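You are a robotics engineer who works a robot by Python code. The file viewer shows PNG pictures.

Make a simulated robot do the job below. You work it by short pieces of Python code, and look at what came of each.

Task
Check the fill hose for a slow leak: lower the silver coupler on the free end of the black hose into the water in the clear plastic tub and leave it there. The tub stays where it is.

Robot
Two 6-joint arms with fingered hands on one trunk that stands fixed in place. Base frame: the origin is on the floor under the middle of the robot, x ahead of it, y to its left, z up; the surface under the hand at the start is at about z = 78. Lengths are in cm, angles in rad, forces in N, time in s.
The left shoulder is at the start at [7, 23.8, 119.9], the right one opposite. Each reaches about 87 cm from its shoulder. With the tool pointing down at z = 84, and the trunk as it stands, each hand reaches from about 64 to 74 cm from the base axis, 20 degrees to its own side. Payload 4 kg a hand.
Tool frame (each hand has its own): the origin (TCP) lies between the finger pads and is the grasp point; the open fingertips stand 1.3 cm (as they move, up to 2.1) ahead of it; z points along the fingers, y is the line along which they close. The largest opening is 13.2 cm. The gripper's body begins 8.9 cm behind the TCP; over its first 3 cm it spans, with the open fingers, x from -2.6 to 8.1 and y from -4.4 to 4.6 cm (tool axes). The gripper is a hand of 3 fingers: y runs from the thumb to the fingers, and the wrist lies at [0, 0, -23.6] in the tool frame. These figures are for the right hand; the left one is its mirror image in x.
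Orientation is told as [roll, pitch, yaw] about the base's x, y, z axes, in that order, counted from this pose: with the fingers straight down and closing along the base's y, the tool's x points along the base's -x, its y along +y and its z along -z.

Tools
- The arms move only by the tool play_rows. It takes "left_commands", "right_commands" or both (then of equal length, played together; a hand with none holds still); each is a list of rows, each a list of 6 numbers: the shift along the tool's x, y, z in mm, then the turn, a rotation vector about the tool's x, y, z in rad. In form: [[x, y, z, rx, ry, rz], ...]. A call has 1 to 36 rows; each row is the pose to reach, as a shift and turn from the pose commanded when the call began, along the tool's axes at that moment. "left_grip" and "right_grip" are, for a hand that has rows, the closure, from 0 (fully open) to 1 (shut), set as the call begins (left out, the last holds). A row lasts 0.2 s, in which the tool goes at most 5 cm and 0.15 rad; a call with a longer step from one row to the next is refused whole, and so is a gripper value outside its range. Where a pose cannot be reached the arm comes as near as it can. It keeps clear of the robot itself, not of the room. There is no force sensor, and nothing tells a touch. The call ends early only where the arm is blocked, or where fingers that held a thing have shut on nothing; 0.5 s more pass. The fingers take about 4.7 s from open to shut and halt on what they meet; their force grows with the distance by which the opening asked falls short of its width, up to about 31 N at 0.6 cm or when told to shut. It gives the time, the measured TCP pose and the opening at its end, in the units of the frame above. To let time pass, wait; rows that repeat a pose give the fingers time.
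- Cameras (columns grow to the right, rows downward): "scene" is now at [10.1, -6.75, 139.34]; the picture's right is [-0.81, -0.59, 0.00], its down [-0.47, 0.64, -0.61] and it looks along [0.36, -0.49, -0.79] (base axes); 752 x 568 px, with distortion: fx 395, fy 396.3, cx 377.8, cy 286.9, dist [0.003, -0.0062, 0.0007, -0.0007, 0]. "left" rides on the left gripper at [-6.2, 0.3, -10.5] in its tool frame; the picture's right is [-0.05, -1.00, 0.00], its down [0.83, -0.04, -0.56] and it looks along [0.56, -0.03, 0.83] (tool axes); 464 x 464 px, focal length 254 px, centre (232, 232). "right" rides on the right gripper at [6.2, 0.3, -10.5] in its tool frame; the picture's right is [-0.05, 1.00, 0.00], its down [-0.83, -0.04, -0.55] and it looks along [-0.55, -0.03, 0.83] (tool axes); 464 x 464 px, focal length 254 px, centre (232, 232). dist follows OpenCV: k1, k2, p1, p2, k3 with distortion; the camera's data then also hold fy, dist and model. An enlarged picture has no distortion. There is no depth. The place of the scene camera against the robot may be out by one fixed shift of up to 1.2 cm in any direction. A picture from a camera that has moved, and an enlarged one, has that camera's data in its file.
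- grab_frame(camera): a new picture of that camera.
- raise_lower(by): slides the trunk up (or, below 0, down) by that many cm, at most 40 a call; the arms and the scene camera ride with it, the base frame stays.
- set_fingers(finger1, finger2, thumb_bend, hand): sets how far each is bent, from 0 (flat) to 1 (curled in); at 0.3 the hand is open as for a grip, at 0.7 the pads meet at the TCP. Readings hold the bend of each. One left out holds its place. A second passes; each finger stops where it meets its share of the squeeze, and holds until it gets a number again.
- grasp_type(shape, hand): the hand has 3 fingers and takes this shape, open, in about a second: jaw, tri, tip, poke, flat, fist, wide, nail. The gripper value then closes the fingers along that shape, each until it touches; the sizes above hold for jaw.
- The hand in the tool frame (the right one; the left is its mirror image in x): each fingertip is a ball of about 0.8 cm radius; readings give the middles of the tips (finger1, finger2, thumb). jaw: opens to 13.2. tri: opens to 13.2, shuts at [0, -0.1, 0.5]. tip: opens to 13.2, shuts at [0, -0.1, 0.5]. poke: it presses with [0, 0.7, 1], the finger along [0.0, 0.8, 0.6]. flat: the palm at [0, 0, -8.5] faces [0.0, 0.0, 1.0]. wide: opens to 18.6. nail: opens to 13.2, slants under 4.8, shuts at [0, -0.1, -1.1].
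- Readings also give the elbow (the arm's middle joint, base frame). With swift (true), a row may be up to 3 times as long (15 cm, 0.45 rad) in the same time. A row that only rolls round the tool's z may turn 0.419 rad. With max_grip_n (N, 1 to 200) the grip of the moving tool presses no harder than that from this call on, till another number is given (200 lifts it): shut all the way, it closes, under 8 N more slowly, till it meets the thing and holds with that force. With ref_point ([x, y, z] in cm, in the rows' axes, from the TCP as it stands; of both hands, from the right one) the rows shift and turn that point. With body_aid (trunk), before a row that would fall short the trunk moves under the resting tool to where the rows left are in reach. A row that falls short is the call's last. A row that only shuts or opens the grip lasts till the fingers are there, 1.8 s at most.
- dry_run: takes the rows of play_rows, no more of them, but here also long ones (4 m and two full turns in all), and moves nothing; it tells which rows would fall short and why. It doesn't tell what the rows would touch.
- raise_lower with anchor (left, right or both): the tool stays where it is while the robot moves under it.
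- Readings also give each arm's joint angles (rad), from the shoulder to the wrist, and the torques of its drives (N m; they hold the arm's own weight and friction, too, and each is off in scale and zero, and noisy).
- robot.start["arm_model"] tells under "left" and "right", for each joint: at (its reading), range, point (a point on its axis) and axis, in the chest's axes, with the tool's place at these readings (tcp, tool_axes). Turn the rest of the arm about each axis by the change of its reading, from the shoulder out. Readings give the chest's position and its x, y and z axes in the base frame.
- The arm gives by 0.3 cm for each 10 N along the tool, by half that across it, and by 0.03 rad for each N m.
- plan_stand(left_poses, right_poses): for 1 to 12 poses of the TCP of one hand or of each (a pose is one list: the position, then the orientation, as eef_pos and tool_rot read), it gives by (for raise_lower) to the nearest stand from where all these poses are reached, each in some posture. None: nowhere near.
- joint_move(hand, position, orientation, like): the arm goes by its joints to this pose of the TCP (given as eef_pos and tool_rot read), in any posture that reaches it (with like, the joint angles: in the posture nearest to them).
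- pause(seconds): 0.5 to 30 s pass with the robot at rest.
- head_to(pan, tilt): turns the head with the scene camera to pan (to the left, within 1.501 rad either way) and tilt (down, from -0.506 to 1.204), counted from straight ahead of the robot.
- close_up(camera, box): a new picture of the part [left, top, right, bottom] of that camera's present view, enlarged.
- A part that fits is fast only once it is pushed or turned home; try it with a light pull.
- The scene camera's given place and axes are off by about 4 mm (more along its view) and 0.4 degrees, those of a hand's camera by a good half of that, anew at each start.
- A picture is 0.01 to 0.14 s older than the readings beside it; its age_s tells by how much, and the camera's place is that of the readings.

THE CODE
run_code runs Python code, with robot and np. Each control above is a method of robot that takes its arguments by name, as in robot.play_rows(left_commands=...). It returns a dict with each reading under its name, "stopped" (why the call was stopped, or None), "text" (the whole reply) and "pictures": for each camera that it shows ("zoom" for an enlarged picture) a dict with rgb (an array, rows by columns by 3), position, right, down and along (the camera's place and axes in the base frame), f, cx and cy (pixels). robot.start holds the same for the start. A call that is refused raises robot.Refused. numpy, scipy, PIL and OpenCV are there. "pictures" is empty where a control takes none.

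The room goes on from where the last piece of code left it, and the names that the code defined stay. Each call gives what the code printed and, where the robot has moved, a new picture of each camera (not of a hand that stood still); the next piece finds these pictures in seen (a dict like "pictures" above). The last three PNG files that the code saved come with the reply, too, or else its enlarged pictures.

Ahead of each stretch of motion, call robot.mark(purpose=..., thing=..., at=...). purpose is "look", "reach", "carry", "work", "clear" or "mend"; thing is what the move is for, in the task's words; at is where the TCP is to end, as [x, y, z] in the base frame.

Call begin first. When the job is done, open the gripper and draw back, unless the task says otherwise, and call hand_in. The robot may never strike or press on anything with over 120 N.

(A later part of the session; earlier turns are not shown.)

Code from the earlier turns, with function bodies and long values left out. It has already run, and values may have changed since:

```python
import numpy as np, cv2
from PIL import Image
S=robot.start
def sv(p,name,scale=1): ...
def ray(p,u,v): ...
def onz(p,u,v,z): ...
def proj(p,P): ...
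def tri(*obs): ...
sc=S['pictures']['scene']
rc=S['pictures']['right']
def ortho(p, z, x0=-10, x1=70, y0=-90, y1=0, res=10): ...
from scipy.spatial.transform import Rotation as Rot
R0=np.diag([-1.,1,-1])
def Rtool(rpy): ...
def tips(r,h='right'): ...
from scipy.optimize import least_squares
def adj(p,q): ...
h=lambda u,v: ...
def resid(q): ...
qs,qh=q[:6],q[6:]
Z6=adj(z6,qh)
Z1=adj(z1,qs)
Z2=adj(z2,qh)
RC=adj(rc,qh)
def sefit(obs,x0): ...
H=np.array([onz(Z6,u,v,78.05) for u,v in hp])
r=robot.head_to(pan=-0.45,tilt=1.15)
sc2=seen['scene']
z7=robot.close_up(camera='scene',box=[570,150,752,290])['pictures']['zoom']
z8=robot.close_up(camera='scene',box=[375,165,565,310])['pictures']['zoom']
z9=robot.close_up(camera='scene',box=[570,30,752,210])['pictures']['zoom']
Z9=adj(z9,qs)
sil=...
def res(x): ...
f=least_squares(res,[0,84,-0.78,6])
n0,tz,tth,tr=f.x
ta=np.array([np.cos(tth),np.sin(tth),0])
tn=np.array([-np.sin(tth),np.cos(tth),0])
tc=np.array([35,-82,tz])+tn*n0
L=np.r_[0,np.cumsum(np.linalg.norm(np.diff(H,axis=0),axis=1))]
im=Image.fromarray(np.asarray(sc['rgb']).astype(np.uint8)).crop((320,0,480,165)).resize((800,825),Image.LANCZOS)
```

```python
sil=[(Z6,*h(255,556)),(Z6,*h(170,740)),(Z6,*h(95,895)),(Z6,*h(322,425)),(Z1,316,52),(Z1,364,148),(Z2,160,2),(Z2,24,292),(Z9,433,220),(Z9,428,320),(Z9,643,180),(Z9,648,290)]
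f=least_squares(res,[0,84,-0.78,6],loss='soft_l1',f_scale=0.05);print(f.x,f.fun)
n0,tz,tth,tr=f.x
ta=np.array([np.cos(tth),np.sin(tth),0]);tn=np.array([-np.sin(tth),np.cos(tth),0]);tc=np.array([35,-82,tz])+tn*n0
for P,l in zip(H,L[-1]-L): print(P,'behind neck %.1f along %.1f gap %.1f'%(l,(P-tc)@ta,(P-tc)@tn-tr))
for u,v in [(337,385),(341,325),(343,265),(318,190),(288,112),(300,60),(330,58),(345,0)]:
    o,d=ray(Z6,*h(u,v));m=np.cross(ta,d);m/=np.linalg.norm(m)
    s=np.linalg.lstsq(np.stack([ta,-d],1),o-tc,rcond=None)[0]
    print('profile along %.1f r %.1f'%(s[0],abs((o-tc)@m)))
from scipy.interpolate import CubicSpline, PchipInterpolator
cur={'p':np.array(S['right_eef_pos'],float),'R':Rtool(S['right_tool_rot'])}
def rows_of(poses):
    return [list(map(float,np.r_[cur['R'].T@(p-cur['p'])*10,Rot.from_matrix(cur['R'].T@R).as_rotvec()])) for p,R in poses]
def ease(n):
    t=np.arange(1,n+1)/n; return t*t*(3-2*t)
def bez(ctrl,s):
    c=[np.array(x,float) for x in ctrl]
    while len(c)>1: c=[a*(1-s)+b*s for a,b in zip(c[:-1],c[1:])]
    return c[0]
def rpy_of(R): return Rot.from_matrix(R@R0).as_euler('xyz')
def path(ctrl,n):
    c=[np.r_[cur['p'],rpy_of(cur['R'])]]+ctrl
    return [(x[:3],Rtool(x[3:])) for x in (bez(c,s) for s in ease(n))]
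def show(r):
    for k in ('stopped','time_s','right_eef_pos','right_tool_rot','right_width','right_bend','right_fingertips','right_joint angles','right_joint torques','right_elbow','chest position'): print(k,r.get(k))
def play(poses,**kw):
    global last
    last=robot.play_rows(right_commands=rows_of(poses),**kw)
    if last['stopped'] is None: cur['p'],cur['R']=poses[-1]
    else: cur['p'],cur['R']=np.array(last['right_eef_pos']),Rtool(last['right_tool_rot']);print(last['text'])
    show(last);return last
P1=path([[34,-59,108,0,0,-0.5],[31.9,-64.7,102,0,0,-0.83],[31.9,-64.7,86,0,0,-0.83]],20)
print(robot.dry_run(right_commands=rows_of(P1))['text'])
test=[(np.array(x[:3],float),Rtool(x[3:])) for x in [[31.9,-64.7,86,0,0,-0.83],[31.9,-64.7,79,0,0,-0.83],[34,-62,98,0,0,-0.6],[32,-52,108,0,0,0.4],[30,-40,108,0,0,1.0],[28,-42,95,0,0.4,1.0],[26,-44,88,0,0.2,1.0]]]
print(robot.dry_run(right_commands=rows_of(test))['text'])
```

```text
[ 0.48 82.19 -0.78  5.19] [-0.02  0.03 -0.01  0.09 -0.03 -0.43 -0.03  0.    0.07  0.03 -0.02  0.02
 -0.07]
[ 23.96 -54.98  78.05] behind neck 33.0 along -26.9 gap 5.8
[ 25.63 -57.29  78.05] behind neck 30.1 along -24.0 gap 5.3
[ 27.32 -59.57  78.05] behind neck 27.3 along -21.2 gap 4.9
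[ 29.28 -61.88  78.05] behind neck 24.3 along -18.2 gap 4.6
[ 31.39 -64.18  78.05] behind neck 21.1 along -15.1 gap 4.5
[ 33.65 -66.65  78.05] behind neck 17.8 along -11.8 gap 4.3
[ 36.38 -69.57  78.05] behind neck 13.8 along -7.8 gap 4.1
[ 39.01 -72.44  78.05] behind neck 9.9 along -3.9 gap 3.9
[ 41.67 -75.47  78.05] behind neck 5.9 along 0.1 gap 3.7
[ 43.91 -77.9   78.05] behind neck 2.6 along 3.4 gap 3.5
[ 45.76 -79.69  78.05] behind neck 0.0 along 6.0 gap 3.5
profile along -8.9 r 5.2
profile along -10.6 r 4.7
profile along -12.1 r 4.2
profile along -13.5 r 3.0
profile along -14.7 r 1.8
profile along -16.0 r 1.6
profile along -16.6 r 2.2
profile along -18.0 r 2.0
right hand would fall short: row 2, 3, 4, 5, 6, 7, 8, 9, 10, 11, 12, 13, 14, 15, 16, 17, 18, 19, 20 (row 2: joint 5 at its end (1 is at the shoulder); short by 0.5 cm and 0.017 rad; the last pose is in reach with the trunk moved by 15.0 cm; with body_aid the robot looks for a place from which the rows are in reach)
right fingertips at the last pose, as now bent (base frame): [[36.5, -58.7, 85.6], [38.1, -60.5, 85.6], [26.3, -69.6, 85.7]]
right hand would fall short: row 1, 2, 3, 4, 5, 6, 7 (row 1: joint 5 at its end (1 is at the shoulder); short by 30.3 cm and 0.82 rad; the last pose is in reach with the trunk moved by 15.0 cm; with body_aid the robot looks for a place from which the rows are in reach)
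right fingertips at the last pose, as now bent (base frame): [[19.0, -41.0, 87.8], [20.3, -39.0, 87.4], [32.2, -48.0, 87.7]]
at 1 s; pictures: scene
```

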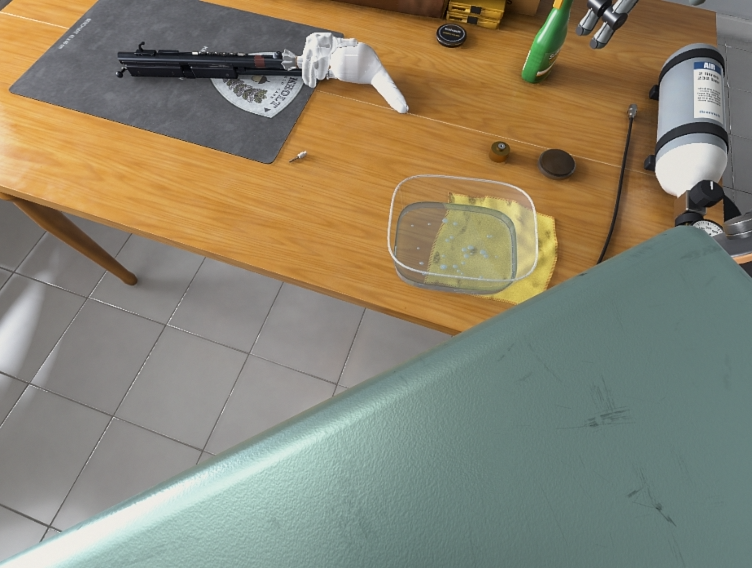

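```python
AM=S['arm_model']['right'];q0=np.array(AM['at']);rng=np.array(AM['range'])
CH=np.array(S['chest position']);CA=np.array(S['chest axes']).T
def fk(q,dz=0):
    R=np.eye(3);t=np.zeros(3);pts=[]
    for i in range(7):
        a=np.array(AM['axis'][i]);p=np.array(AM['point'][i]);pts.append(CH+[0,0,dz]+CA@(R@p+t))
        if np.linalg.norm(a)<.5: continue
        Ri=Rot.from_rotvec(a/np.linalg.norm(a)*(q[i]-q0[i])).as_matrix()
        t=t+R@(p-Ri@p);R=R@Ri
    return CH+[0,0,dz]+CA@(R@np.array(AM['tcp'])+t),CA@R@np.array(AM['tool_axes']).T,pts
idx=[0,1,3,4,5,6]
def ik(p,R,qi,dz=0):
    def res(x):
        q=np.zeros(7);q[idx]=x;pp,RR,_=fk(q,dz)
        return np.r_[pp-p,30*Rot.from_matrix(RR@R.T).as_rotvec()]
    f=least_squares(res,qi[idx],method='lm');q=np.zeros(7);q[idx]=f.x
    return q,np.linalg.norm(f.fun)
def check(poses,dz=0,qi=None):
    q=q0.copy() if qi is None else np.array(qi)
    for p,R in poses:
        q,e=ik(p,R,q,dz);bad=[i for i in idx if not rng[i,0]<=q[i]<=rng[i,1]]
        print(p,rpy_of(R),q[idx],'err %.2f'%e,'elbow',fk(q,dz)[2][3],bad)
check(P1[::2]);print();check(test)
```

```text
[ 37.17 -49.44 111.83] [ 0.    0.   -0.01] [ 0.48  1.57  1.87 -1.42  2.03  1.92] err 0.15 elbow [  9.78 -55.84 121.26] [5]
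[ 36.66 -50.97 111.18] [ 0.    0.   -0.09] [ 0.46  1.57  1.83 -1.44  2.04  1.95] err 0.98 elbow [  9.8  -55.84 121.21] [5]
[ 35.81 -53.51 109.9 ] [ 0.    0.   -0.22] [ 0.43  1.57  1.75 -1.49  2.04  1.99] err 2.30 elbow [  9.85 -55.84 121.13] [5]
[ 34.79 -56.48 107.93] [ 0.    0.   -0.38] [ 0.38  1.57  1.64 -1.53  2.02  2.03] err 3.77 elbow [  9.91 -55.84 120.98] [5]
[ 33.8  -59.36 105.18] [ 0.    0.   -0.53] [ 0.3   1.57  1.53 -1.57  1.96  2.06] err 5.08 elbow [  9.99 -55.84 120.75] []
[ 32.97 -61.73 101.6 ] [ 0.    0.   -0.66] [ 0.18  1.57  1.42 -1.59  1.87  2.08] err 6.01 elbow [ 10.07 -55.84 120.41] []
[ 32.38 -63.38  97.32] [ 0.    0.   -0.75] [ 0.03  1.57  1.34 -1.57  1.73  2.1 ] err 6.43 elbow [ 10.12 -55.84 119.98] []
[ 32.05 -64.29  92.8 ] [ 0.    0.   -0.81] [-0.13  1.57  1.3  -1.52  1.57  2.1 ] err 6.27 elbow [ 10.09 -55.84 119.49] []
[ 31.92 -64.64  88.81] [ 0.    0.   -0.83] [-0.27  1.57  1.3  -1.48  1.43  2.11] err 5.67 elbow [ 10.01 -55.84 119.08] []
[ 31.9  -64.7   86.35] [ 0.    0.   -0.83] [-0.36  1.57  1.3  -1.46  1.33  2.11] err 5.11 elbow [  9.93 -55.84 118.84] []

[ 31.9 -64.7  86. ] [ 0.    0.   -0.83] [-0.37  1.57  1.31 -1.46  1.32  2.11] err 5.02 elbow [  9.92 -55.84 118.81] []
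[ 31.9 -64.7  79. ] [ 0.    0.   -0.83] [-0.59  1.57  1.35 -1.42  1.05  2.13] err 2.56 elbow [  9.61 -55.84 118.22] []
[ 34. -62.  98.] [ 0.   0.  -0.6] [ 0.05  1.57  1.41 -1.57  1.74  2.01] err 5.49 elbow [ 10.11 -55.84 120.05] []
[ 32. -52. 108.] [0.  0.  0.4] [ 0.4   1.57  1.82 -1.45  2.07  1.45] err 5.62 elbow [  9.88 -55.84 121.05] [5]
[ 30. -40. 108.] [0. 0. 1.] [ 0.45  1.57  2.28 -1.26  1.97  1.34] err 3.23 elbow [  9.82 -55.84 121.19] []
[ 28. -42.  95.] [-0.   0.4  1. ] [-0.12  1.57  2.42 -1.72  1.89  1.41] err 0.09 elbow [ 10.1  -55.84 119.52] []
[ 26. -44.  88.] [0.  0.2 1. ] [-0.38  1.57  2.33 -1.87  1.59  1.38] err 4.80 elbow [  9.9  -55.84 118.77] []
at 1 s; pictures: none, as the robot has not moved
```

```python
qn=np.array(r['right_joint angles'])
P1=path([[36.8,-50.5,110.5,0,0.25,-0.1],[34.5,-53,107,0,0.45,-0.3]],12)
check(P1[1::2],0,qn)
print(robot.dry_run(right_commands=rows_of(P1))['text'])
def PP(l): return [(np.array(x[:3],float),Rtool(x[3:])) for x in l]
qa=ik(*P1[-1],np.array([0,2,0,1.8,-1,1.5,2.]))[0]
for dz in (5,10,15): check(P1[-1:],dz,qa)
c=[[34.5,-53,107,0,0.45,-0.3],[34,-59,100,0,0.4,-0.6],[31.9,-64.7,94,0,0.2,-0.83],[31.9,-64.7,85,0,0,-0.83]]
check(PP([bez(c,s) for s in np.linspace(0,1,9)]+[[31.9,-64.7,79,0,0,-0.83],[33,-64,90,0,0.2,-0.75],[34,-62,98,0,0.4,-0.6],[33,-52,104,0,0.45,0.4],[30,-40,104,0,0.45,1.0],[28,-42,95,0,0.4,1.0],[26,-44,88,0,0.2,1.0]]),15,qa)
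```

```text
[ 37.16 -49.42 111.7 ] [-0.    0.04 -0.02] [ 0.31  1.78  1.85 -1.28  1.85  1.87] err 0.00 elbow [  8.   -55.18 126.98] []
[ 36.89 -49.97 111.04] [-0.    0.13 -0.06] [ 0.14  1.93  1.79 -1.16  1.75  1.84] err 0.00 elbow [  8.52 -53.79 131.48] []
[ 36.33 -50.81 109.98] [ 0.    0.24 -0.12] [-0.01  2.02  1.71 -1.07  1.74  1.82] err 0.00 elbow [ 10.19 -52.7  133.7 ] []
[ 35.57 -51.79 108.68] [ 0.    0.34 -0.2 ] [-0.12  2.05  1.63 -1.02  1.76  1.83] err 0.00 elbow [ 11.84 -52.27 134.12] []
[ 34.83 -52.64 107.51] [ 0.    0.42 -0.27] [-0.19  2.05  1.56 -0.98  1.79  1.83] err 0.00 elbow [ 12.9  -52.28 133.71] []
[ 34.5 -53.  107. ] [-0.    0.45 -0.3 ] [-0.22  2.04  1.53 -0.97  1.8   1.84] err 0.00 elbow [ 13.27 -52.35 133.41] []
every row is in reach
right fingertips at the last pose, as now bent (base frame): [[35.4, -45.4, 107.2], [37.5, -46.1, 106.1], [32.1, -60.0, 106.7]]
[ 34.5 -53.  107. ] [-0.    0.45 -0.3 ] [-0.3   1.99  1.56 -1.03  1.7   1.85] err 0.00 elbow [ 13.82 -53.1  136.38] []
[ 34.5 -53.  107. ] [-0.    0.45 -0.3 ] [-0.43  1.98  1.57 -1.03  1.58  1.84] err 0.00 elbow [ 15.09 -53.22 140.21] []
[ 34.5 -53.  107. ] [-0.    0.45 -0.3 ] [-0.6   2.02  1.55 -0.99  1.42  1.8 ] err 0.00 elbow [ 17.39 -52.69 144.66] []
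[ 34.5 -53.  107. ] [-0.    0.45 -0.3 ] [-0.6   2.02  1.55 -0.99  1.42  1.8 ] err 0.00 elbow [ 17.39 -52.69 144.66] []
[ 34.24 -55.23 104.41] [ 0.    0.42 -0.41] [-0.65  1.97  1.47 -0.98  1.37  1.81] err 0.00 elbow [ 17.03 -53.35 142.91] []
[ 33.88 -57.36 101.88] [-0.    0.39 -0.51] [-0.7   1.92  1.4  -0.98  1.31  1.83] err 0.00 elbow [ 16.44 -53.93 141.31] []
[ 33.46 -59.34  99.34] [ 0.    0.34 -0.6 ] [-0.74  1.87  1.35 -0.98  1.23  1.85] err 0.00 elbow [ 15.77 -54.39 139.87] []
[ 33.01 -61.1   96.75] [ 0.    0.28 -0.68] [-0.79  1.83  1.32 -0.98  1.14  1.87] err 0.00 elbow [ 15.17 -54.73 138.63] []
[ 32.59 -62.58  94.07] [ 0.    0.22 -0.74] [-0.86  1.81  1.3  -0.97  1.02  1.89] err 0.00 elbow [ 14.89 -54.91 137.67] []
[ 32.24 -63.72  91.25] [ 0.    0.15 -0.79] [-0.96  1.82  1.29 -0.92  0.87  1.89] err 0.00 elbow [ 15.32 -54.85 137.01] []
[ 31.99 -64.44  88.24] [ 0.    0.07 -0.82] [-1.1   1.86  1.29 -0.82  0.69  1.87] err 0.00 elbow [ 16.74 -54.47 136.45] []
[ 31.9 -64.7  85. ] [ 0.    0.   -0.83] [-1.27  1.94  1.28 -0.63  0.48  1.79] err 0.00 elbow [ 19.12 -53.66 135.46] [0]
[ 31.9 -64.7  79. ] [ 0.    0.   -0.83] [-1.68  2.17  1.08  0.21  0.44  1.24] err 0.00 elbow [ 24.86 -50.19 129.92] [0]
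[ 33. -64.  90.] [ 0.    0.2  -0.75] [-1.22  2.    1.15 -0.52  0.85  1.64] err 0.00 elbow [ 20.76 -52.89 136.71] [0]
[ 34. -62.  98.] [ 0.   0.4 -0.6] [-1.08  2.06  1.09 -0.6   1.22  1.58] err 0.00 elbow [ 21.85 -52.05 139.4 ] []
[ 33. -52. 104.] [-0.    0.45  0.4 ] [-0.62  2.06  1.81 -1.32  1.3   1.48] err 0.00 elbow [ 18.24 -52.15 145.29] []
[ 30. -40. 104.] [-0.    0.45  1.  ] [-0.68  2.51  2.32 -1.46  0.93  1.6 ] err 0.00 elbow [ 25.66 -42.72 153.17] []
[ 28. -42.  95.] [-0.   0.4  1. ] [-0.96  2.37  2.23 -1.81  0.84  1.78] err 0.00 elbow [ 27.59 -46.19 145.63] []
[ 26. -44.  88.] [0.  0.2 1. ] [-1.05  1.97  2.14 -2.12  0.78  1.67] err 0.00 elbow [ 19.38 -53.34 138.44] []
at 1 s; pictures: scene
```

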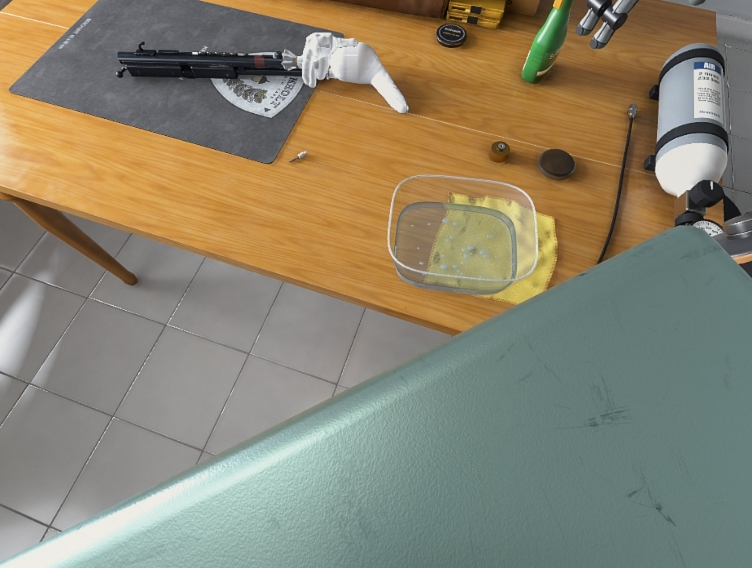

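```python
def both(p,R,dz):
    out=[]
    for qi in ([-0.7,2.1,0,1.5,-1,1.2,1.8],[0.3,1.0,0,1.5,-1.9,1.6,2.0]):
        q,e=ik(p,R,np.array(qi,float),dz)
        m=min(min(q[i]-rng[i,0],rng[i,1]-q[i]) for i in idx)
        out.append('   --     ' if e>0.05 else '%.2f/%+.2f'%(q[1],m))
    return out
keys=[[31.9,-64.7,79,0,0,-0.83],[31.9,-64.7,86,0,0,-0.83],[34.5,-67.5,79,0,0,-0.83],[34.5,-67.5,86,0,0,-0.83],[39,-72.4,79,0,0,-0.83],[34,-62,98,0,0.4,-0.6],[33,-52,104,0,0.45,0.4],[30,-40,104,0,0.45,1.0],[28,-42,95,0,0.4,1.0],[26,-44,88,0,0.2,1.0],[26,-44,88,0,0.0,1.0],[30,-46,88,0,0.2,1.3]]
for k in keys:
    print(k)
    p,R=PP([k])[0]
    o=[both(p,R,dz) for dz in (-5,0,4,6,8,10,12,15,20)]
    print('  up  ',' | '.join(x[0] for x in o));print('  down',' | '.join(x[1] for x in o))
```

```text
[31.9, -64.7, 79, 0, 0, -0.83]
  up      --      |    --      |    --      | 1.40/+0.61 | 1.25/+0.75 | 1.15/+0.84 | 1.07/+0.85 | 0.97/+0.81 | 2.31/-0.83
  down    --      |    --      |    --      | 1.40/+0.61 | 1.25/+0.75 | 1.99/-0.20 | 1.07/+0.85 | 0.97/+0.81 | 0.83/+0.69
[31.9, -64.7, 86, 0, 0, -0.83]
  up      --      |    --      |    --      |    --      |    --      |    --      |    --      | 1.25/+0.75 | 1.03/+0.84
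  down    --      |    --      |    --      |    --      |    --      |    --      |    --      | 1.25/+0.75 | 1.03/+0.84
[34.5, -67.5, 79, 0, 0, -0.83]
  up      --      |    --      | 1.25/+0.76 | 1.98/-0.10 | 2.05/-0.24 | 2.11/-0.37 | 2.17/-0.50 | 2.25/-0.69 | 2.37/-1.10
  down    --      |    --      | 1.89/+0.06 | 1.17/+0.74 | 1.10/+0.73 | 1.03/+0.74 | 0.97/+0.76 | 0.90/+0.70 | 0.77/+0.34
[34.5, -67.5, 86, 0, 0, -0.83]
  up      --      |    --      |    --      |    --      | 1.43/+0.76 | 1.30/+0.78 | 1.94/-0.03 | 2.05/-0.24 | 2.19/-0.56
  down    --      |    --      |    --      |    --      | 1.43/+0.76 | 1.30/+0.78 | 1.94/-0.03 | 1.10/+0.73 | 0.95/+0.75
[39, -72.4, 79, 0, 0, -0.83]
  up   1.98/+0.11 | 2.08/-0.18 | 2.16/-0.44 | 2.20/-0.57 | 2.24/-0.74 |    --      |    --      |    --      |    --     
  down 1.16/+0.42 | 1.06/+0.50 | 0.99/+0.57 | 0.95/+0.55 | 0.90/+0.41 |    --      |    --      |    --      |    --     
[34, -62, 98, 0, 0.4, -0.6]
  up   1.90/+0.22 | 1.87/+0.33 | 1.89/+0.45 | 1.91/+0.52 | 1.94/+0.43 | 1.97/+0.33 | 2.01/+0.23 | 2.06/+0.07 | 2.16/-0.19
  down 1.24/-0.38 | 1.27/-0.23 | 1.25/-0.13 | 1.23/-0.09 | 1.20/-0.06 | 1.17/-0.03 | 1.14/-0.01 | 1.08/+0.03 | 0.98/+0.11
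[33, -52, 104, 0, 0.45, 0.4]
  up   2.07/+0.19 | 1.98/+0.24 | 1.94/+0.31 | 1.94/+0.37 | 1.95/+0.43 | 1.97/+0.50 | 2.00/+0.57 | 2.06/+0.51 | 2.17/+0.32
  down 1.07/-0.76 | 1.16/-0.55 | 1.20/-0.41 | 1.20/-0.35 | 1.19/-0.31 | 1.17/-0.27 | 1.14/-0.24 | 1.09/-0.21 | 0.98/-0.15
[30, -40, 104, 0, 0.45, 1.0]
  up   2.52/+0.04 | 2.45/+0.11 | 2.42/+0.14 | 2.42/+0.14 | 2.43/+0.14 | 2.44/+0.12 | 2.47/+0.10 | 2.51/+0.06 | 2.60/-0.03
  down 0.62/-1.17 | 0.69/-0.97 | 0.72/-0.84 | 0.72/-0.78 | 0.71/-0.72 | 0.70/-0.67 | 0.68/-0.62 | 0.63/-0.54 | 0.55/-0.40
[28, -42, 95, 0, 0.4, 1.0]
  up      --      |    --      | 1.86/+0.12 | 1.98/+0.14 | 2.08/+0.16 | 2.17/+0.19 | 2.26/+0.22 | 2.37/+0.19 | 2.52/-0.01
  down    --      |    --      | 1.28/-0.06 | 1.16/-0.11 | 1.06/-0.14 | 0.97/-0.15 | 0.89/-0.15 | 0.77/-0.12 | 0.62/-0.03
[26, -44, 88, 0, 0.2, 1.0]
  up      --      |    --      |    --      |    --      |    --      |    --      |    --      | 1.97/+0.10 | 0.85/+0.33
  down    --      |    --      |    --      |    --      |    --      |    --      |    --      | 1.97/+0.10 | 0.85/+0.33
[26, -44, 88, 0, 0.0, 1.0]
  up      --      |    --      |    --      |    --      |    --      |    --      |    --      |    --      | 1.95/-0.07
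  down    --      |    --      |    --      |    --      |    --      |    --      |    --      |    --      | 1.19/+0.41
[30, -46, 88, 0, 0.2, 1.3]
  up      --      |    --      |    --      |    --      |    --      |    --      | 1.33/+0.40 | 2.08/+0.08 | 2.32/-0.18
  down    --      |    --      |    --      |    --      |    --      |    --      | 1.33/+0.40 | 1.07/+0.46 | 0.82/+0.29
at 1 s; pictures: none, as the robot has not moved
```

```python
qd=np.array([0.3,1.0,0,1.5,-1.9,1.6,2.0])
A=[30.5,-62.5,98,0,0.48,-0.7]
c=[A,[31.2,-63.8,95,0,0.3,-0.8],[31.9,-64.7,91,0,0.0,-0.83],[31.9,-64.7,85,0,0,-0.83]]
for dz in (20,):
    check(PP([bez(c,s) for s in np.linspace(0,1,7)]+[[31.9,-64.7,79,0,0,-0.83]]),dz,qd)
qA=ik(*PP([A])[0],qd,20)[0]
for s in np.linspace(0,1,7):
    p,R,pts=fk(qn*(1-s)+qA*s,20);print(p,rpy_of(R))
for dz in (20,29):
  print(dz)
  check(PP([[32,-64.7,88,0,0,-0.83],[34,-62,98,0,0.3,-0.6],[35,-52,104,0,0.3,0.4],[35,-50,108,0,0.2,0.8],[32,-40,104,0,0.2,1.0],[28,-42,95,0,0.4,1.0],[26,-44,88,0,0.2,1.0]]),dz,qd)
```

```text
[ 30.5 -62.5  98. ] [ 0.    0.48 -0.7 ] [ 0.21  1.04  0.94 -2.05  1.92  1.74] err 0.00 elbow [ 13.48 -51.36 124.53] []
[ 30.85 -63.11  96.41] [ 0.    0.38 -0.74] [ 0.09  1.08  1.01 -1.95  1.77  1.82] err 0.00 elbow [ 11.46 -52.07 125.13] []
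[ 31.17 -63.65  94.63] [ 0.    0.28 -0.78] [-0.05  1.13  1.1  -1.86  1.59  1.9 ] err 0.00 elbow [  9.44 -52.74 126.  ] []
[ 31.46 -64.09  92.62] [ 0.    0.17 -0.8 ] [-0.17  1.16  1.17 -1.82  1.41  1.97] err 0.00 elbow [  7.89 -53.13 126.65] []
[ 31.69 -64.42  90.37] [ 0.    0.08 -0.82] [-0.24  1.15  1.2  -1.85  1.27  2.02] err 0.00 elbow [  6.89 -52.99 126.33] []
[ 31.84 -64.63  87.84] [-0.    0.02 -0.83] [-0.24  1.09  1.19 -1.92  1.19  2.03] err 0.00 elbow [  6.46 -52.2  124.76] []
[ 31.9 -64.7  85. ] [ 0.    0.   -0.83] [-0.18  1.    1.12 -2.02  1.16  1.99] err 0.00 elbow [  6.93 -50.77 122.32] []
[ 31.9 -64.7  79. ] [ 0.    0.   -0.83] [ 0.01  0.83  0.83 -2.18  1.11  1.81] err 0.00 elbow [ 10.41 -47.4  118.24] []
[ 37.31 -49.13 132.07] [0. 0. 0.]
[ 39.56 -52.96 128.81] [ 0.05  0.   -0.12]
[ 40.61 -56.63 124.24] [ 0.09  0.04 -0.24]
[ 40.3  -59.74 118.51] [ 0.11  0.11 -0.37]
[ 38.52 -61.94 111.92] [ 0.1   0.21 -0.48]
[ 35.23 -62.91 104.91] [ 0.07  0.34 -0.59]
[ 30.5 -62.5  98. ] [-0.    0.48 -0.7 ]
20
[ 32.  -64.7  88. ] [ 0.    0.   -0.83] [-1.42  2.04  1.22 -0.31  0.44  1.58] err 0.00 elbow [ 21.76 -52.45 139.02] [0]
[ 34. -62.  98.] [ 0.   0.3 -0.6] [-1.17  2.06  1.15 -0.56  1.    1.57] err 0.00 elbow [ 22.21 -52.06 143.02] [0]
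[ 35. -52. 104.] [-0.   0.3  0.4] [-0.73  2.04  1.78 -1.33  1.07  1.46] err 0.00 elbow [ 18.93 -52.42 148.67] []
[ 35. -50. 108.] [0.  0.2 0.8] [-0.27  1.57  1.97 -1.75  1.52  1.2 ] err 0.73 elbow [ 10.01 -55.84 139.08] []
[ 32. -40. 104.] [0.  0.2 1. ] [-0.18  1.02  2.26 -2.2   1.94  1.13] err 0.00 elbow [  7.01 -51.17 122.95] []
[ 28. -42.  95.] [-0.   0.4  1. ] [-0.29  0.62  2.12 -2.82  2.04  0.8 ] err 0.00 elbow [  2.47 -42.4  114.03] [5]
[ 26. -44.  88.] [0.  0.2 1. ] [-0.52  0.85  2.   -2.53  1.51  0.92] err 0.00 elbow [ -0.81 -47.96 120.15] []
29
[ 32.  -64.7  88. ] [ 0.    0.   -0.83] [ 0.02  0.83  0.83 -2.18  1.11  1.81] err 0.00 elbow [ 10.53 -47.36 127.22] []
[ 34. -62.  98.] [ 0.   0.3 -0.6] [ 0.24  0.87  0.86 -2.26  1.64  1.63] err 0.00 elbow [ 15.   -48.35 129.62] []
[ 35. -52. 104.] [-0.   0.3  0.4] [-0.02  0.86  1.62 -2.39  1.87  1.19] err 0.00 elbow [  9.79 -48.17 128.03] []
[ 35. -50. 108.] [0.  0.2 0.8] [-0.2   1.11  1.87 -2.17  1.69  1.04] err 0.00 elbow [  7.29 -52.51 134.34] []
[ 32. -40. 104.] [0.  0.2 1. ] [-0.24  0.7   2.09 -2.58  1.89  0.87] err 0.00 elbow [  4.12 -44.53 124.45] []
[ 28. -42.  95.] [-0.   0.4  1. ] [-0.29  0.42  1.87 -3.05  1.81  0.66] err 0.00 elbow [  1.56 -36.93 120.02] [4]
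[ 26. -44.  88.] [0.  0.2 1. ] [-0.41  0.56  1.71 -2.77  1.4   0.68] err 0.00 elbow [ -0.96 -40.76 122.74] []
at 1 s; pictures: none, as the robot has not moved
```

```python
robot.mark(purpose="reach",thing="black hose behind the silver coupler",at=[31.9,-64.7,79.0])
r=robot.raise_lower(by=20);show(r)
A=[30.5,-62.5,99,0,0.46,-0.7]
qA=ik(*PP([A])[0],qA,20)[0];print(qA)
r=robot.joint_move(hand='right',position=A[:3],orientation=A[3:],like=list(map(float,qA)));show(r)
cur['p'],cur['R']=PP([A])[0]
```

```text
stopped None
time_s 4.3
right_eef_pos [37.48, -49.12, 131.88]
right_tool_rot [0.002, 0.002, 0.0]
right_width 13.18
right_bend [0.3, 0.3, 0.3]
right_fingertips [[1.23, 7.45, 0.51], [-1.16, 7.4, 0.51], [0.01, -7.49, 0.43]]
right_joint angles [0.419, 1.656, 0.0, 1.874, -1.358, 1.943, 1.897]
right_joint torques [7.19, 13.56, -1.17, -0.52, 0.1, 0.06, -0.02]
right_elbow [8.44, -55.8, 143.57]
chest position [0.23, -0.04, 139.93]
[ 0.16  1.08  0.    1.   -1.98  1.9   1.78]
stopped None
time_s 7.4
right_eef_pos [30.53, -62.62, 98.88]
right_tool_rot [0.002, 0.458, -0.7]
right_width 13.18
right_bend [0.3, 0.3, 0.3]
right_fingertips [[1.23, 7.45, 0.51], [-1.16, 7.4, 0.51], [0.01, -7.49, 0.43]]
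right_joint angles [0.148, 1.086, 0.0, 1.007, -1.965, 1.895, 1.785]
right_joint torques [7.17, 17.04, -1.22, 2.53, 0.14, 0.29, -0.05]
right_elbow [12.0, -51.78, 125.15]
chest position [0.19, -0.06, 139.92]
at 7 s; pictures: scene, right, left
```

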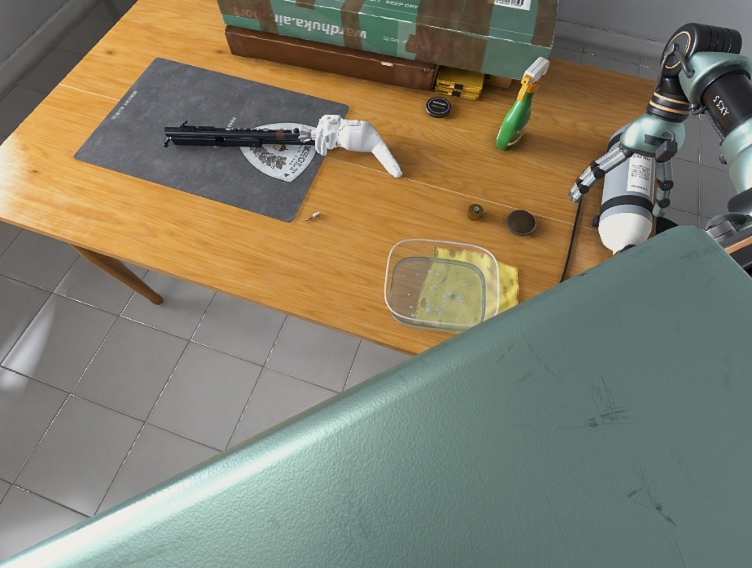

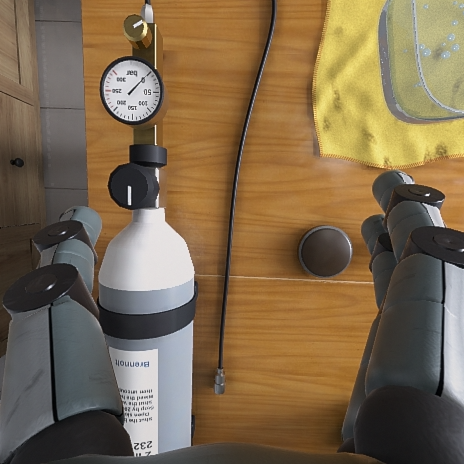

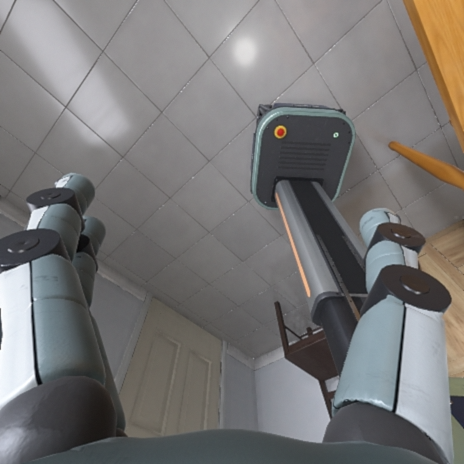

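```python
rcA=seen['right'];lcA=seen['left']
# hand-camera correction kept in the camera's own axes
def camR(p): return np.stack([p['right'],p['down'],p['along']],1)
qh_c=np.r_[camR(rc).T@qh[:3],camR(rc).T@qh[3:]]
def adjh(p): return adj(p,np.r_[camR(p)@qh_c[:3],camR(p)@qh_c[3:]])
za=robot.close_up(camera='right',box=[100,0,320,220])['pictures']['zoom'];sv(za,'a.png',2)
zb=robot.close_up(camera='right',box=[80,180,310,410])['pictures']['zoom'];sv(zb,'b.png',2)
Image.fromarray(ortho(adjh(rcA),78,x0=0,x1=70,y0=-95,y1=-20,res=12)).save('c.png')
print(rcA['position'])
```

```text
[ 29.96 -61.79 111.1 ]
at 7 s; pictures: a.png, b.png, c.png
```

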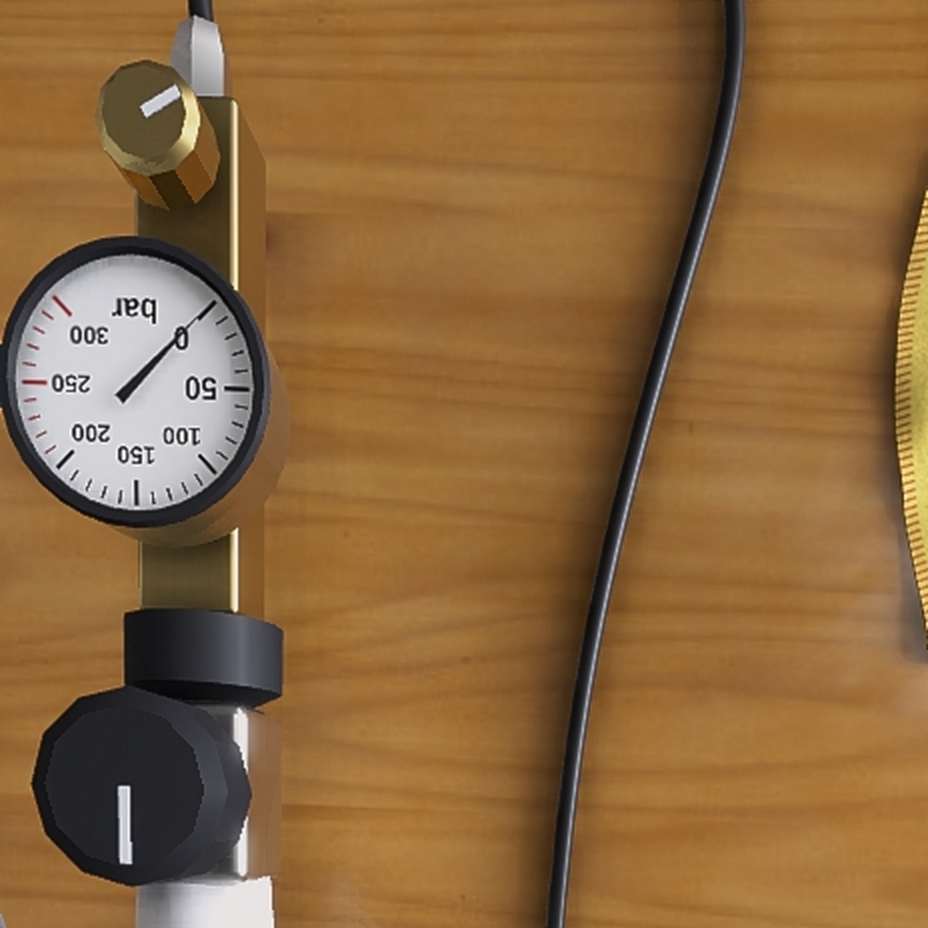

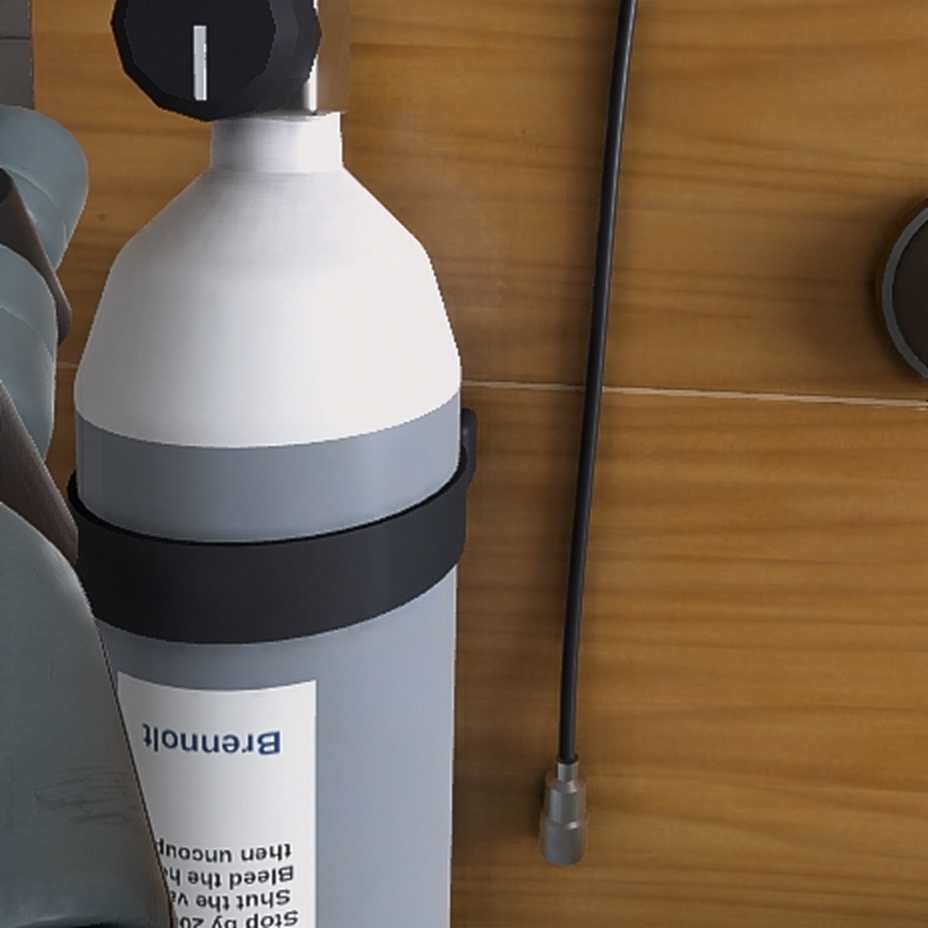

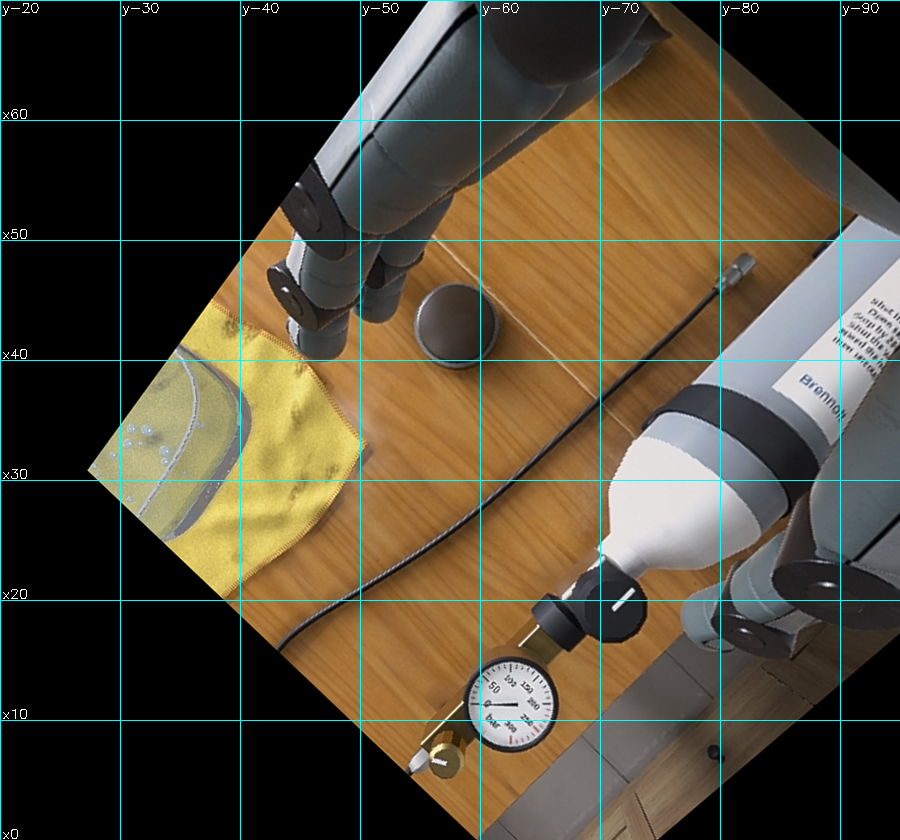

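```python
ZA=adjh(za);ZB=adjh(zb);RA=adjh(rcA)
print('neck',tri((ZB,*h(568,761)),(Z2,214,233)),tri((ZB,*h(568,761)),(Z2,214,233),(Z1,290,124)))
print('seam x hose',tri((ZB,*h(595,389)),(Z6,*h(479,519))))
print('cloth corner',tri((RA,321,155),(RC,*h(443,157))))
sil=[(Z6,*h(255,556)),(Z6,*h(170,740)),(Z6,*h(95,895)),(Z6,*h(322,425)),(Z1,316,52),(Z2,160,2),(Z2,24,292),(Z9,433,220),(Z9,428,320),(Z9,643,180),(Z9,648,290),(ZB,*h(461,420)),(ZB,*h(456,600)),(ZB,*h(451,900)),(ZB,*h(75,430))]
f=least_squares(res,[0,84,-0.78,6],loss='soft_l1',f_scale=0.05);print(f.x,f.fun)
n0,tz,tth,tr=f.x
ta=np.array([np.cos(tth),np.sin(tth),0]);tn=np.array([-np.sin(tth),np.cos(tth),0]);tc=np.array([35,-82,tz])+tn*n0
def trace(p,v,u0,w=25):
    row=np.asarray(p['rgb'])[v-1:v+2,u0-w:u0+w].astype(float).mean(0)
    s=row[:,0]-row[:,2];m=np.where(s<22)[0]
    return u0-w+(m.min()+m.max())/2,m.max()-m.min()+1
H2=[]
for v in range(5,378,24):
    u,w=trace(zb,v,int(313-v*0.077));P=onz(ZB,u,v,78.05);H2.append(P)
    print(P,'w %.2f along %.1f n %.2f'%(w*((P-ZB['position'])@ZB['along'])/ZB['f'],(P-tc)@ta,(P-tc)@tn))
print([('%.1f %.2f'%((P-tc)@ta,(P-tc)@tn)) for P in H])
for u,v in [(461,365),(445,310),(427,252),(385,208),(343,166)]:
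    o,d=ray(ZB,*h(u,v));m=np.cross(ta,d);m/=np.linalg.norm(m)
    s=np.linalg.lstsq(np.stack([ta,-d],1),o-tc,rcond=None)[0]
    print('profile along %.1f r %.1f'%(s[0],abs((o-tc)@m)))
print('outlet',onz(ZA,*h(201,18),tz),onz(ZA,*h(734,5),78.05),onz(ZA,*h(718,140),78.05))
```

```text
neck (array([ 45.64, -79.3 ,  78.75]), [0.02, 0.02]) (array([ 45.8 , -79.63,  78.2 ]), [0.1, 0.06, 0.11])
seam x hose (array([ 36.62, -69.72,  78.39]), [0.02, 0.02])
cloth corner (array([ 32.99, -50.61,  78.56]), [0.05, 0.05])
[ 0.93 82.93 -0.78  5.1 ] [-0.11 -0.05 -0.08 -0.    0.01 -0.11 -0.06  0.14  0.09 -0.05 -0.01  0.09
  0.04  0.06  0.06 -0.02]
[ 28.27 -60.64  78.05] w 0.57 along -19.8 n 9.50
[ 29.25 -61.8   78.05] w 0.58 along -18.3 n 9.36
[ 30.27 -62.95  78.05] w 0.51 along -16.8 n 9.26
[ 31.32 -64.09  78.05] w 0.52 along -15.2 n 9.19
[ 32.38 -65.25  78.05] w 0.52 along -13.7 n 9.12
[ 33.46 -66.42  78.05] w 0.52 along -12.1 n 9.05
[ 34.55 -67.61  78.05] w 0.53 along -10.5 n 8.97
[ 35.65 -68.81  78.05] w 0.53 along -8.8 n 8.90
[ 36.75 -70.05  78.05] w 0.60 along -7.2 n 8.79
[ 37.9  -71.26  78.05] w 0.54 along -5.5 n 8.74
[ 39.02 -72.53  78.05] w 0.61 along -3.8 n 8.63
[ 40.16 -73.82  78.05] w 0.54 along -2.1 n 8.52
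[ 41.34 -75.1   78.05] w 0.55 along -0.4 n 8.44
[ 42.55 -76.37  78.05] w 0.48 along 1.4 n 8.39
[ 43.81 -77.63  78.05] w 0.49 along 3.2 n 8.38
[ 45.08 -78.91  78.05] w 0.49 along 5.0 n 8.36
['-26.9 10.48', '-24.1 10.01', '-21.3 9.58', '-18.2 9.33', '-15.1 9.18', '-11.8 9.02', '-7.8 8.86', '-3.9 8.68', '0.1 8.40', '3.4 8.26', '6.0 8.30']
profile along -9.2 r 5.2
profile along -10.8 r 4.7
profile along -12.5 r 4.1
profile along -13.8 r 2.9
profile along -14.9 r 1.8
outlet [  9.5  -55.35  82.93] [ 15.97 -43.2   78.05] [ 18.23 -45.79  78.05]
at 7 s; pictures: none, as the robot has not moved
```

```python
robot.mark(purpose="reach",thing="black hose behind the silver coupler",at=[32.5,-65.4,79.3])
P2=path([[31.6,-64,96.5,0,0.3,-0.8],[32.5,-65.4,91,0,0.0,-0.828],[32.5,-65.4,84.5,0,0,-0.828]],22)
d=robot.dry_run(right_commands=rows_of(P2))['text'];print(d)
if 'every row' in d: play(P2,right_grip=0.85)
```

```text
every row is in reach
right fingertips at the last pose, as now bent (base frame): [[37.1, -59.5, 84.0], [38.8, -61.3, 84.0], [27.0, -70.5, 84.1]]
stopped None
time_s 12.0
right_eef_pos [32.71, -65.32, 84.48]
right_tool_rot [0.003, 0.002, -0.827]
right_width 1.99
right_bend [0.64, 0.64, 0.64]
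right_fingertips [[1.22, 1.81, 0.5], [-1.2, 1.82, 0.51], [0.0, -1.95, 0.32]]
right_joint angles [-0.112, 0.969, 0.0, 1.045, -2.054, 1.183, 1.936]
right_joint torques [5.56, 15.78, -1.12, 2.25, -0.07, 0.03, 0.04]
right_elbow [7.97, -50.25, 121.57]
chest position [0.19, -0.06, 139.92]
at 12 s; pictures: scene, right
```

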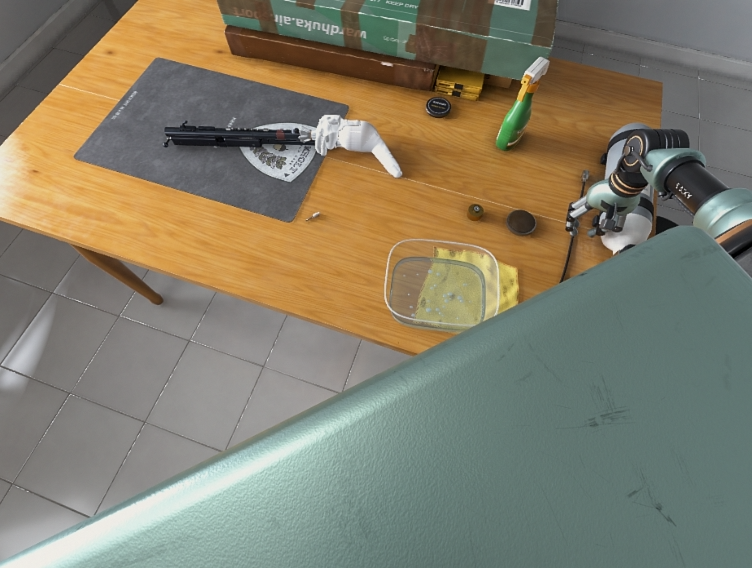

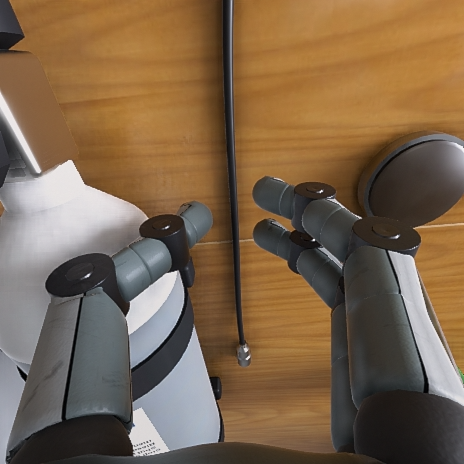

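```python
rcB=seen['right'];RB=adjh(rcB)
zc=robot.close_up(camera='right',box=[150,130,330,310])['pictures']['zoom'];ZC=adjh(zc)
pB=np.array(last['right_eef_pos']);RtB=Rtool(last['right_tool_rot'])
im=np.array(Image.fromarray(np.asarray(zc['rgb']).astype(np.uint8)).resize((928,928),Image.LANCZOS))
for cam,col in((zc,(255,0,0)),(ZC,(0,255,0))):
  for P,(u,v) in zip(tips(last),proj(cam,tips(last))):
    rr=0.8*zc['f']/((P-zc['position'])@zc['along'])
    cv2.circle(im,(int(2*u+.5),int(2*v+.5)),int(2*rr),col,1)
Image.fromarray(im).save('a.png')
def intool(p,u,v,x):
    o,d=ray(p,u,v);o=RtB.T@(o-pB);d=RtB.T@d;return o+d*(x-o[0])/d[0]
print('thumb knuckle',intool(rcB,82,275,1.1),intool(rcB,46,284,1.1),'distal',intool(rcB,161,226,1.0))
print('finger knuckle',intool(rcB,385,232,2.3),intool(rcB,421,238,2.3))
# table height by plane sweep of the wood grain
def patch(p,z,c=(36,-62),s=3.0,res=20):
    a,b=np.meshgrid(np.arange(-7,7,1/res),np.arange(-s,s,1/res),indexing='ij')
    P=np.array([c[0],c[1],z])+a.reshape(-1,1)*ta+b.reshape(-1,1)*tn
    uv=proj(p,P).astype(np.float32)
    g=cv2.remap(np.asarray(p['rgb']).astype(np.float32).mean(2),uv[:,0].reshape(a.shape),uv[:,1].reshape(a.shape),cv2.INTER_LINEAR)
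    g=cv2.GaussianBlur(g,(0,0),2)-cv2.GaussianBlur(g,(0,0),12)
    return (g-g.mean())/g.std()
for nm,(a_,b_) in {'A-B':(RA,RB),'0-B':(RC,RB),'rawA-B':(rcA,rcB),'raw0-B':(rc,rcB)}.items():
  for c in [(35.5,-63),(40,-68),(31,-58)]:
    zs=np.arange(76.5,79.5,0.05);sc_=[(patch(a_,z,c,1.8)*patch(b_,z,c,1.8)).mean() for z in zs]
    print(nm,c,'%.2f %.2f'%(zs[np.argmax(sc_)],max(sc_)))
zd=robot.close_up(camera='right',box=[204,315,284,395])['pictures']['zoom'];sv(zd,'b.png',2)
ze=robot.close_up(camera='scene',box=[540,170,680,280])['pictures']['zoom'];sv(ze,'c.png')
```

```text
thumb knuckle [ 1.1  -4.89 -4.7 ] [ 1.1  -5.84 -5.05] distal [ 1.   -3.08 -1.81]
finger knuckle [ 2.3   4.14 -4.76] [ 2.3   4.9  -5.11]
A-B (35.5, -63) 78.10 0.05
A-B (40, -68) 78.00 0.13
A-B (31, -58) 77.15 0.39
0-B (35.5, -63) 78.95 0.11
0-B (40, -68) 77.95 0.12
0-B (31, -58) 77.80 0.36
rawA-B (35.5, -63) 78.10 0.06
rawA-B (40, -68) 78.00 0.13
rawA-B (31, -58) 77.20 0.39
raw0-B (35.5, -63) 78.80 0.12
raw0-B (40, -68) 78.05 0.12
raw0-B (31, -58) 77.45 0.39
at 12 s; pictures: a.png, b.png, c.png
```

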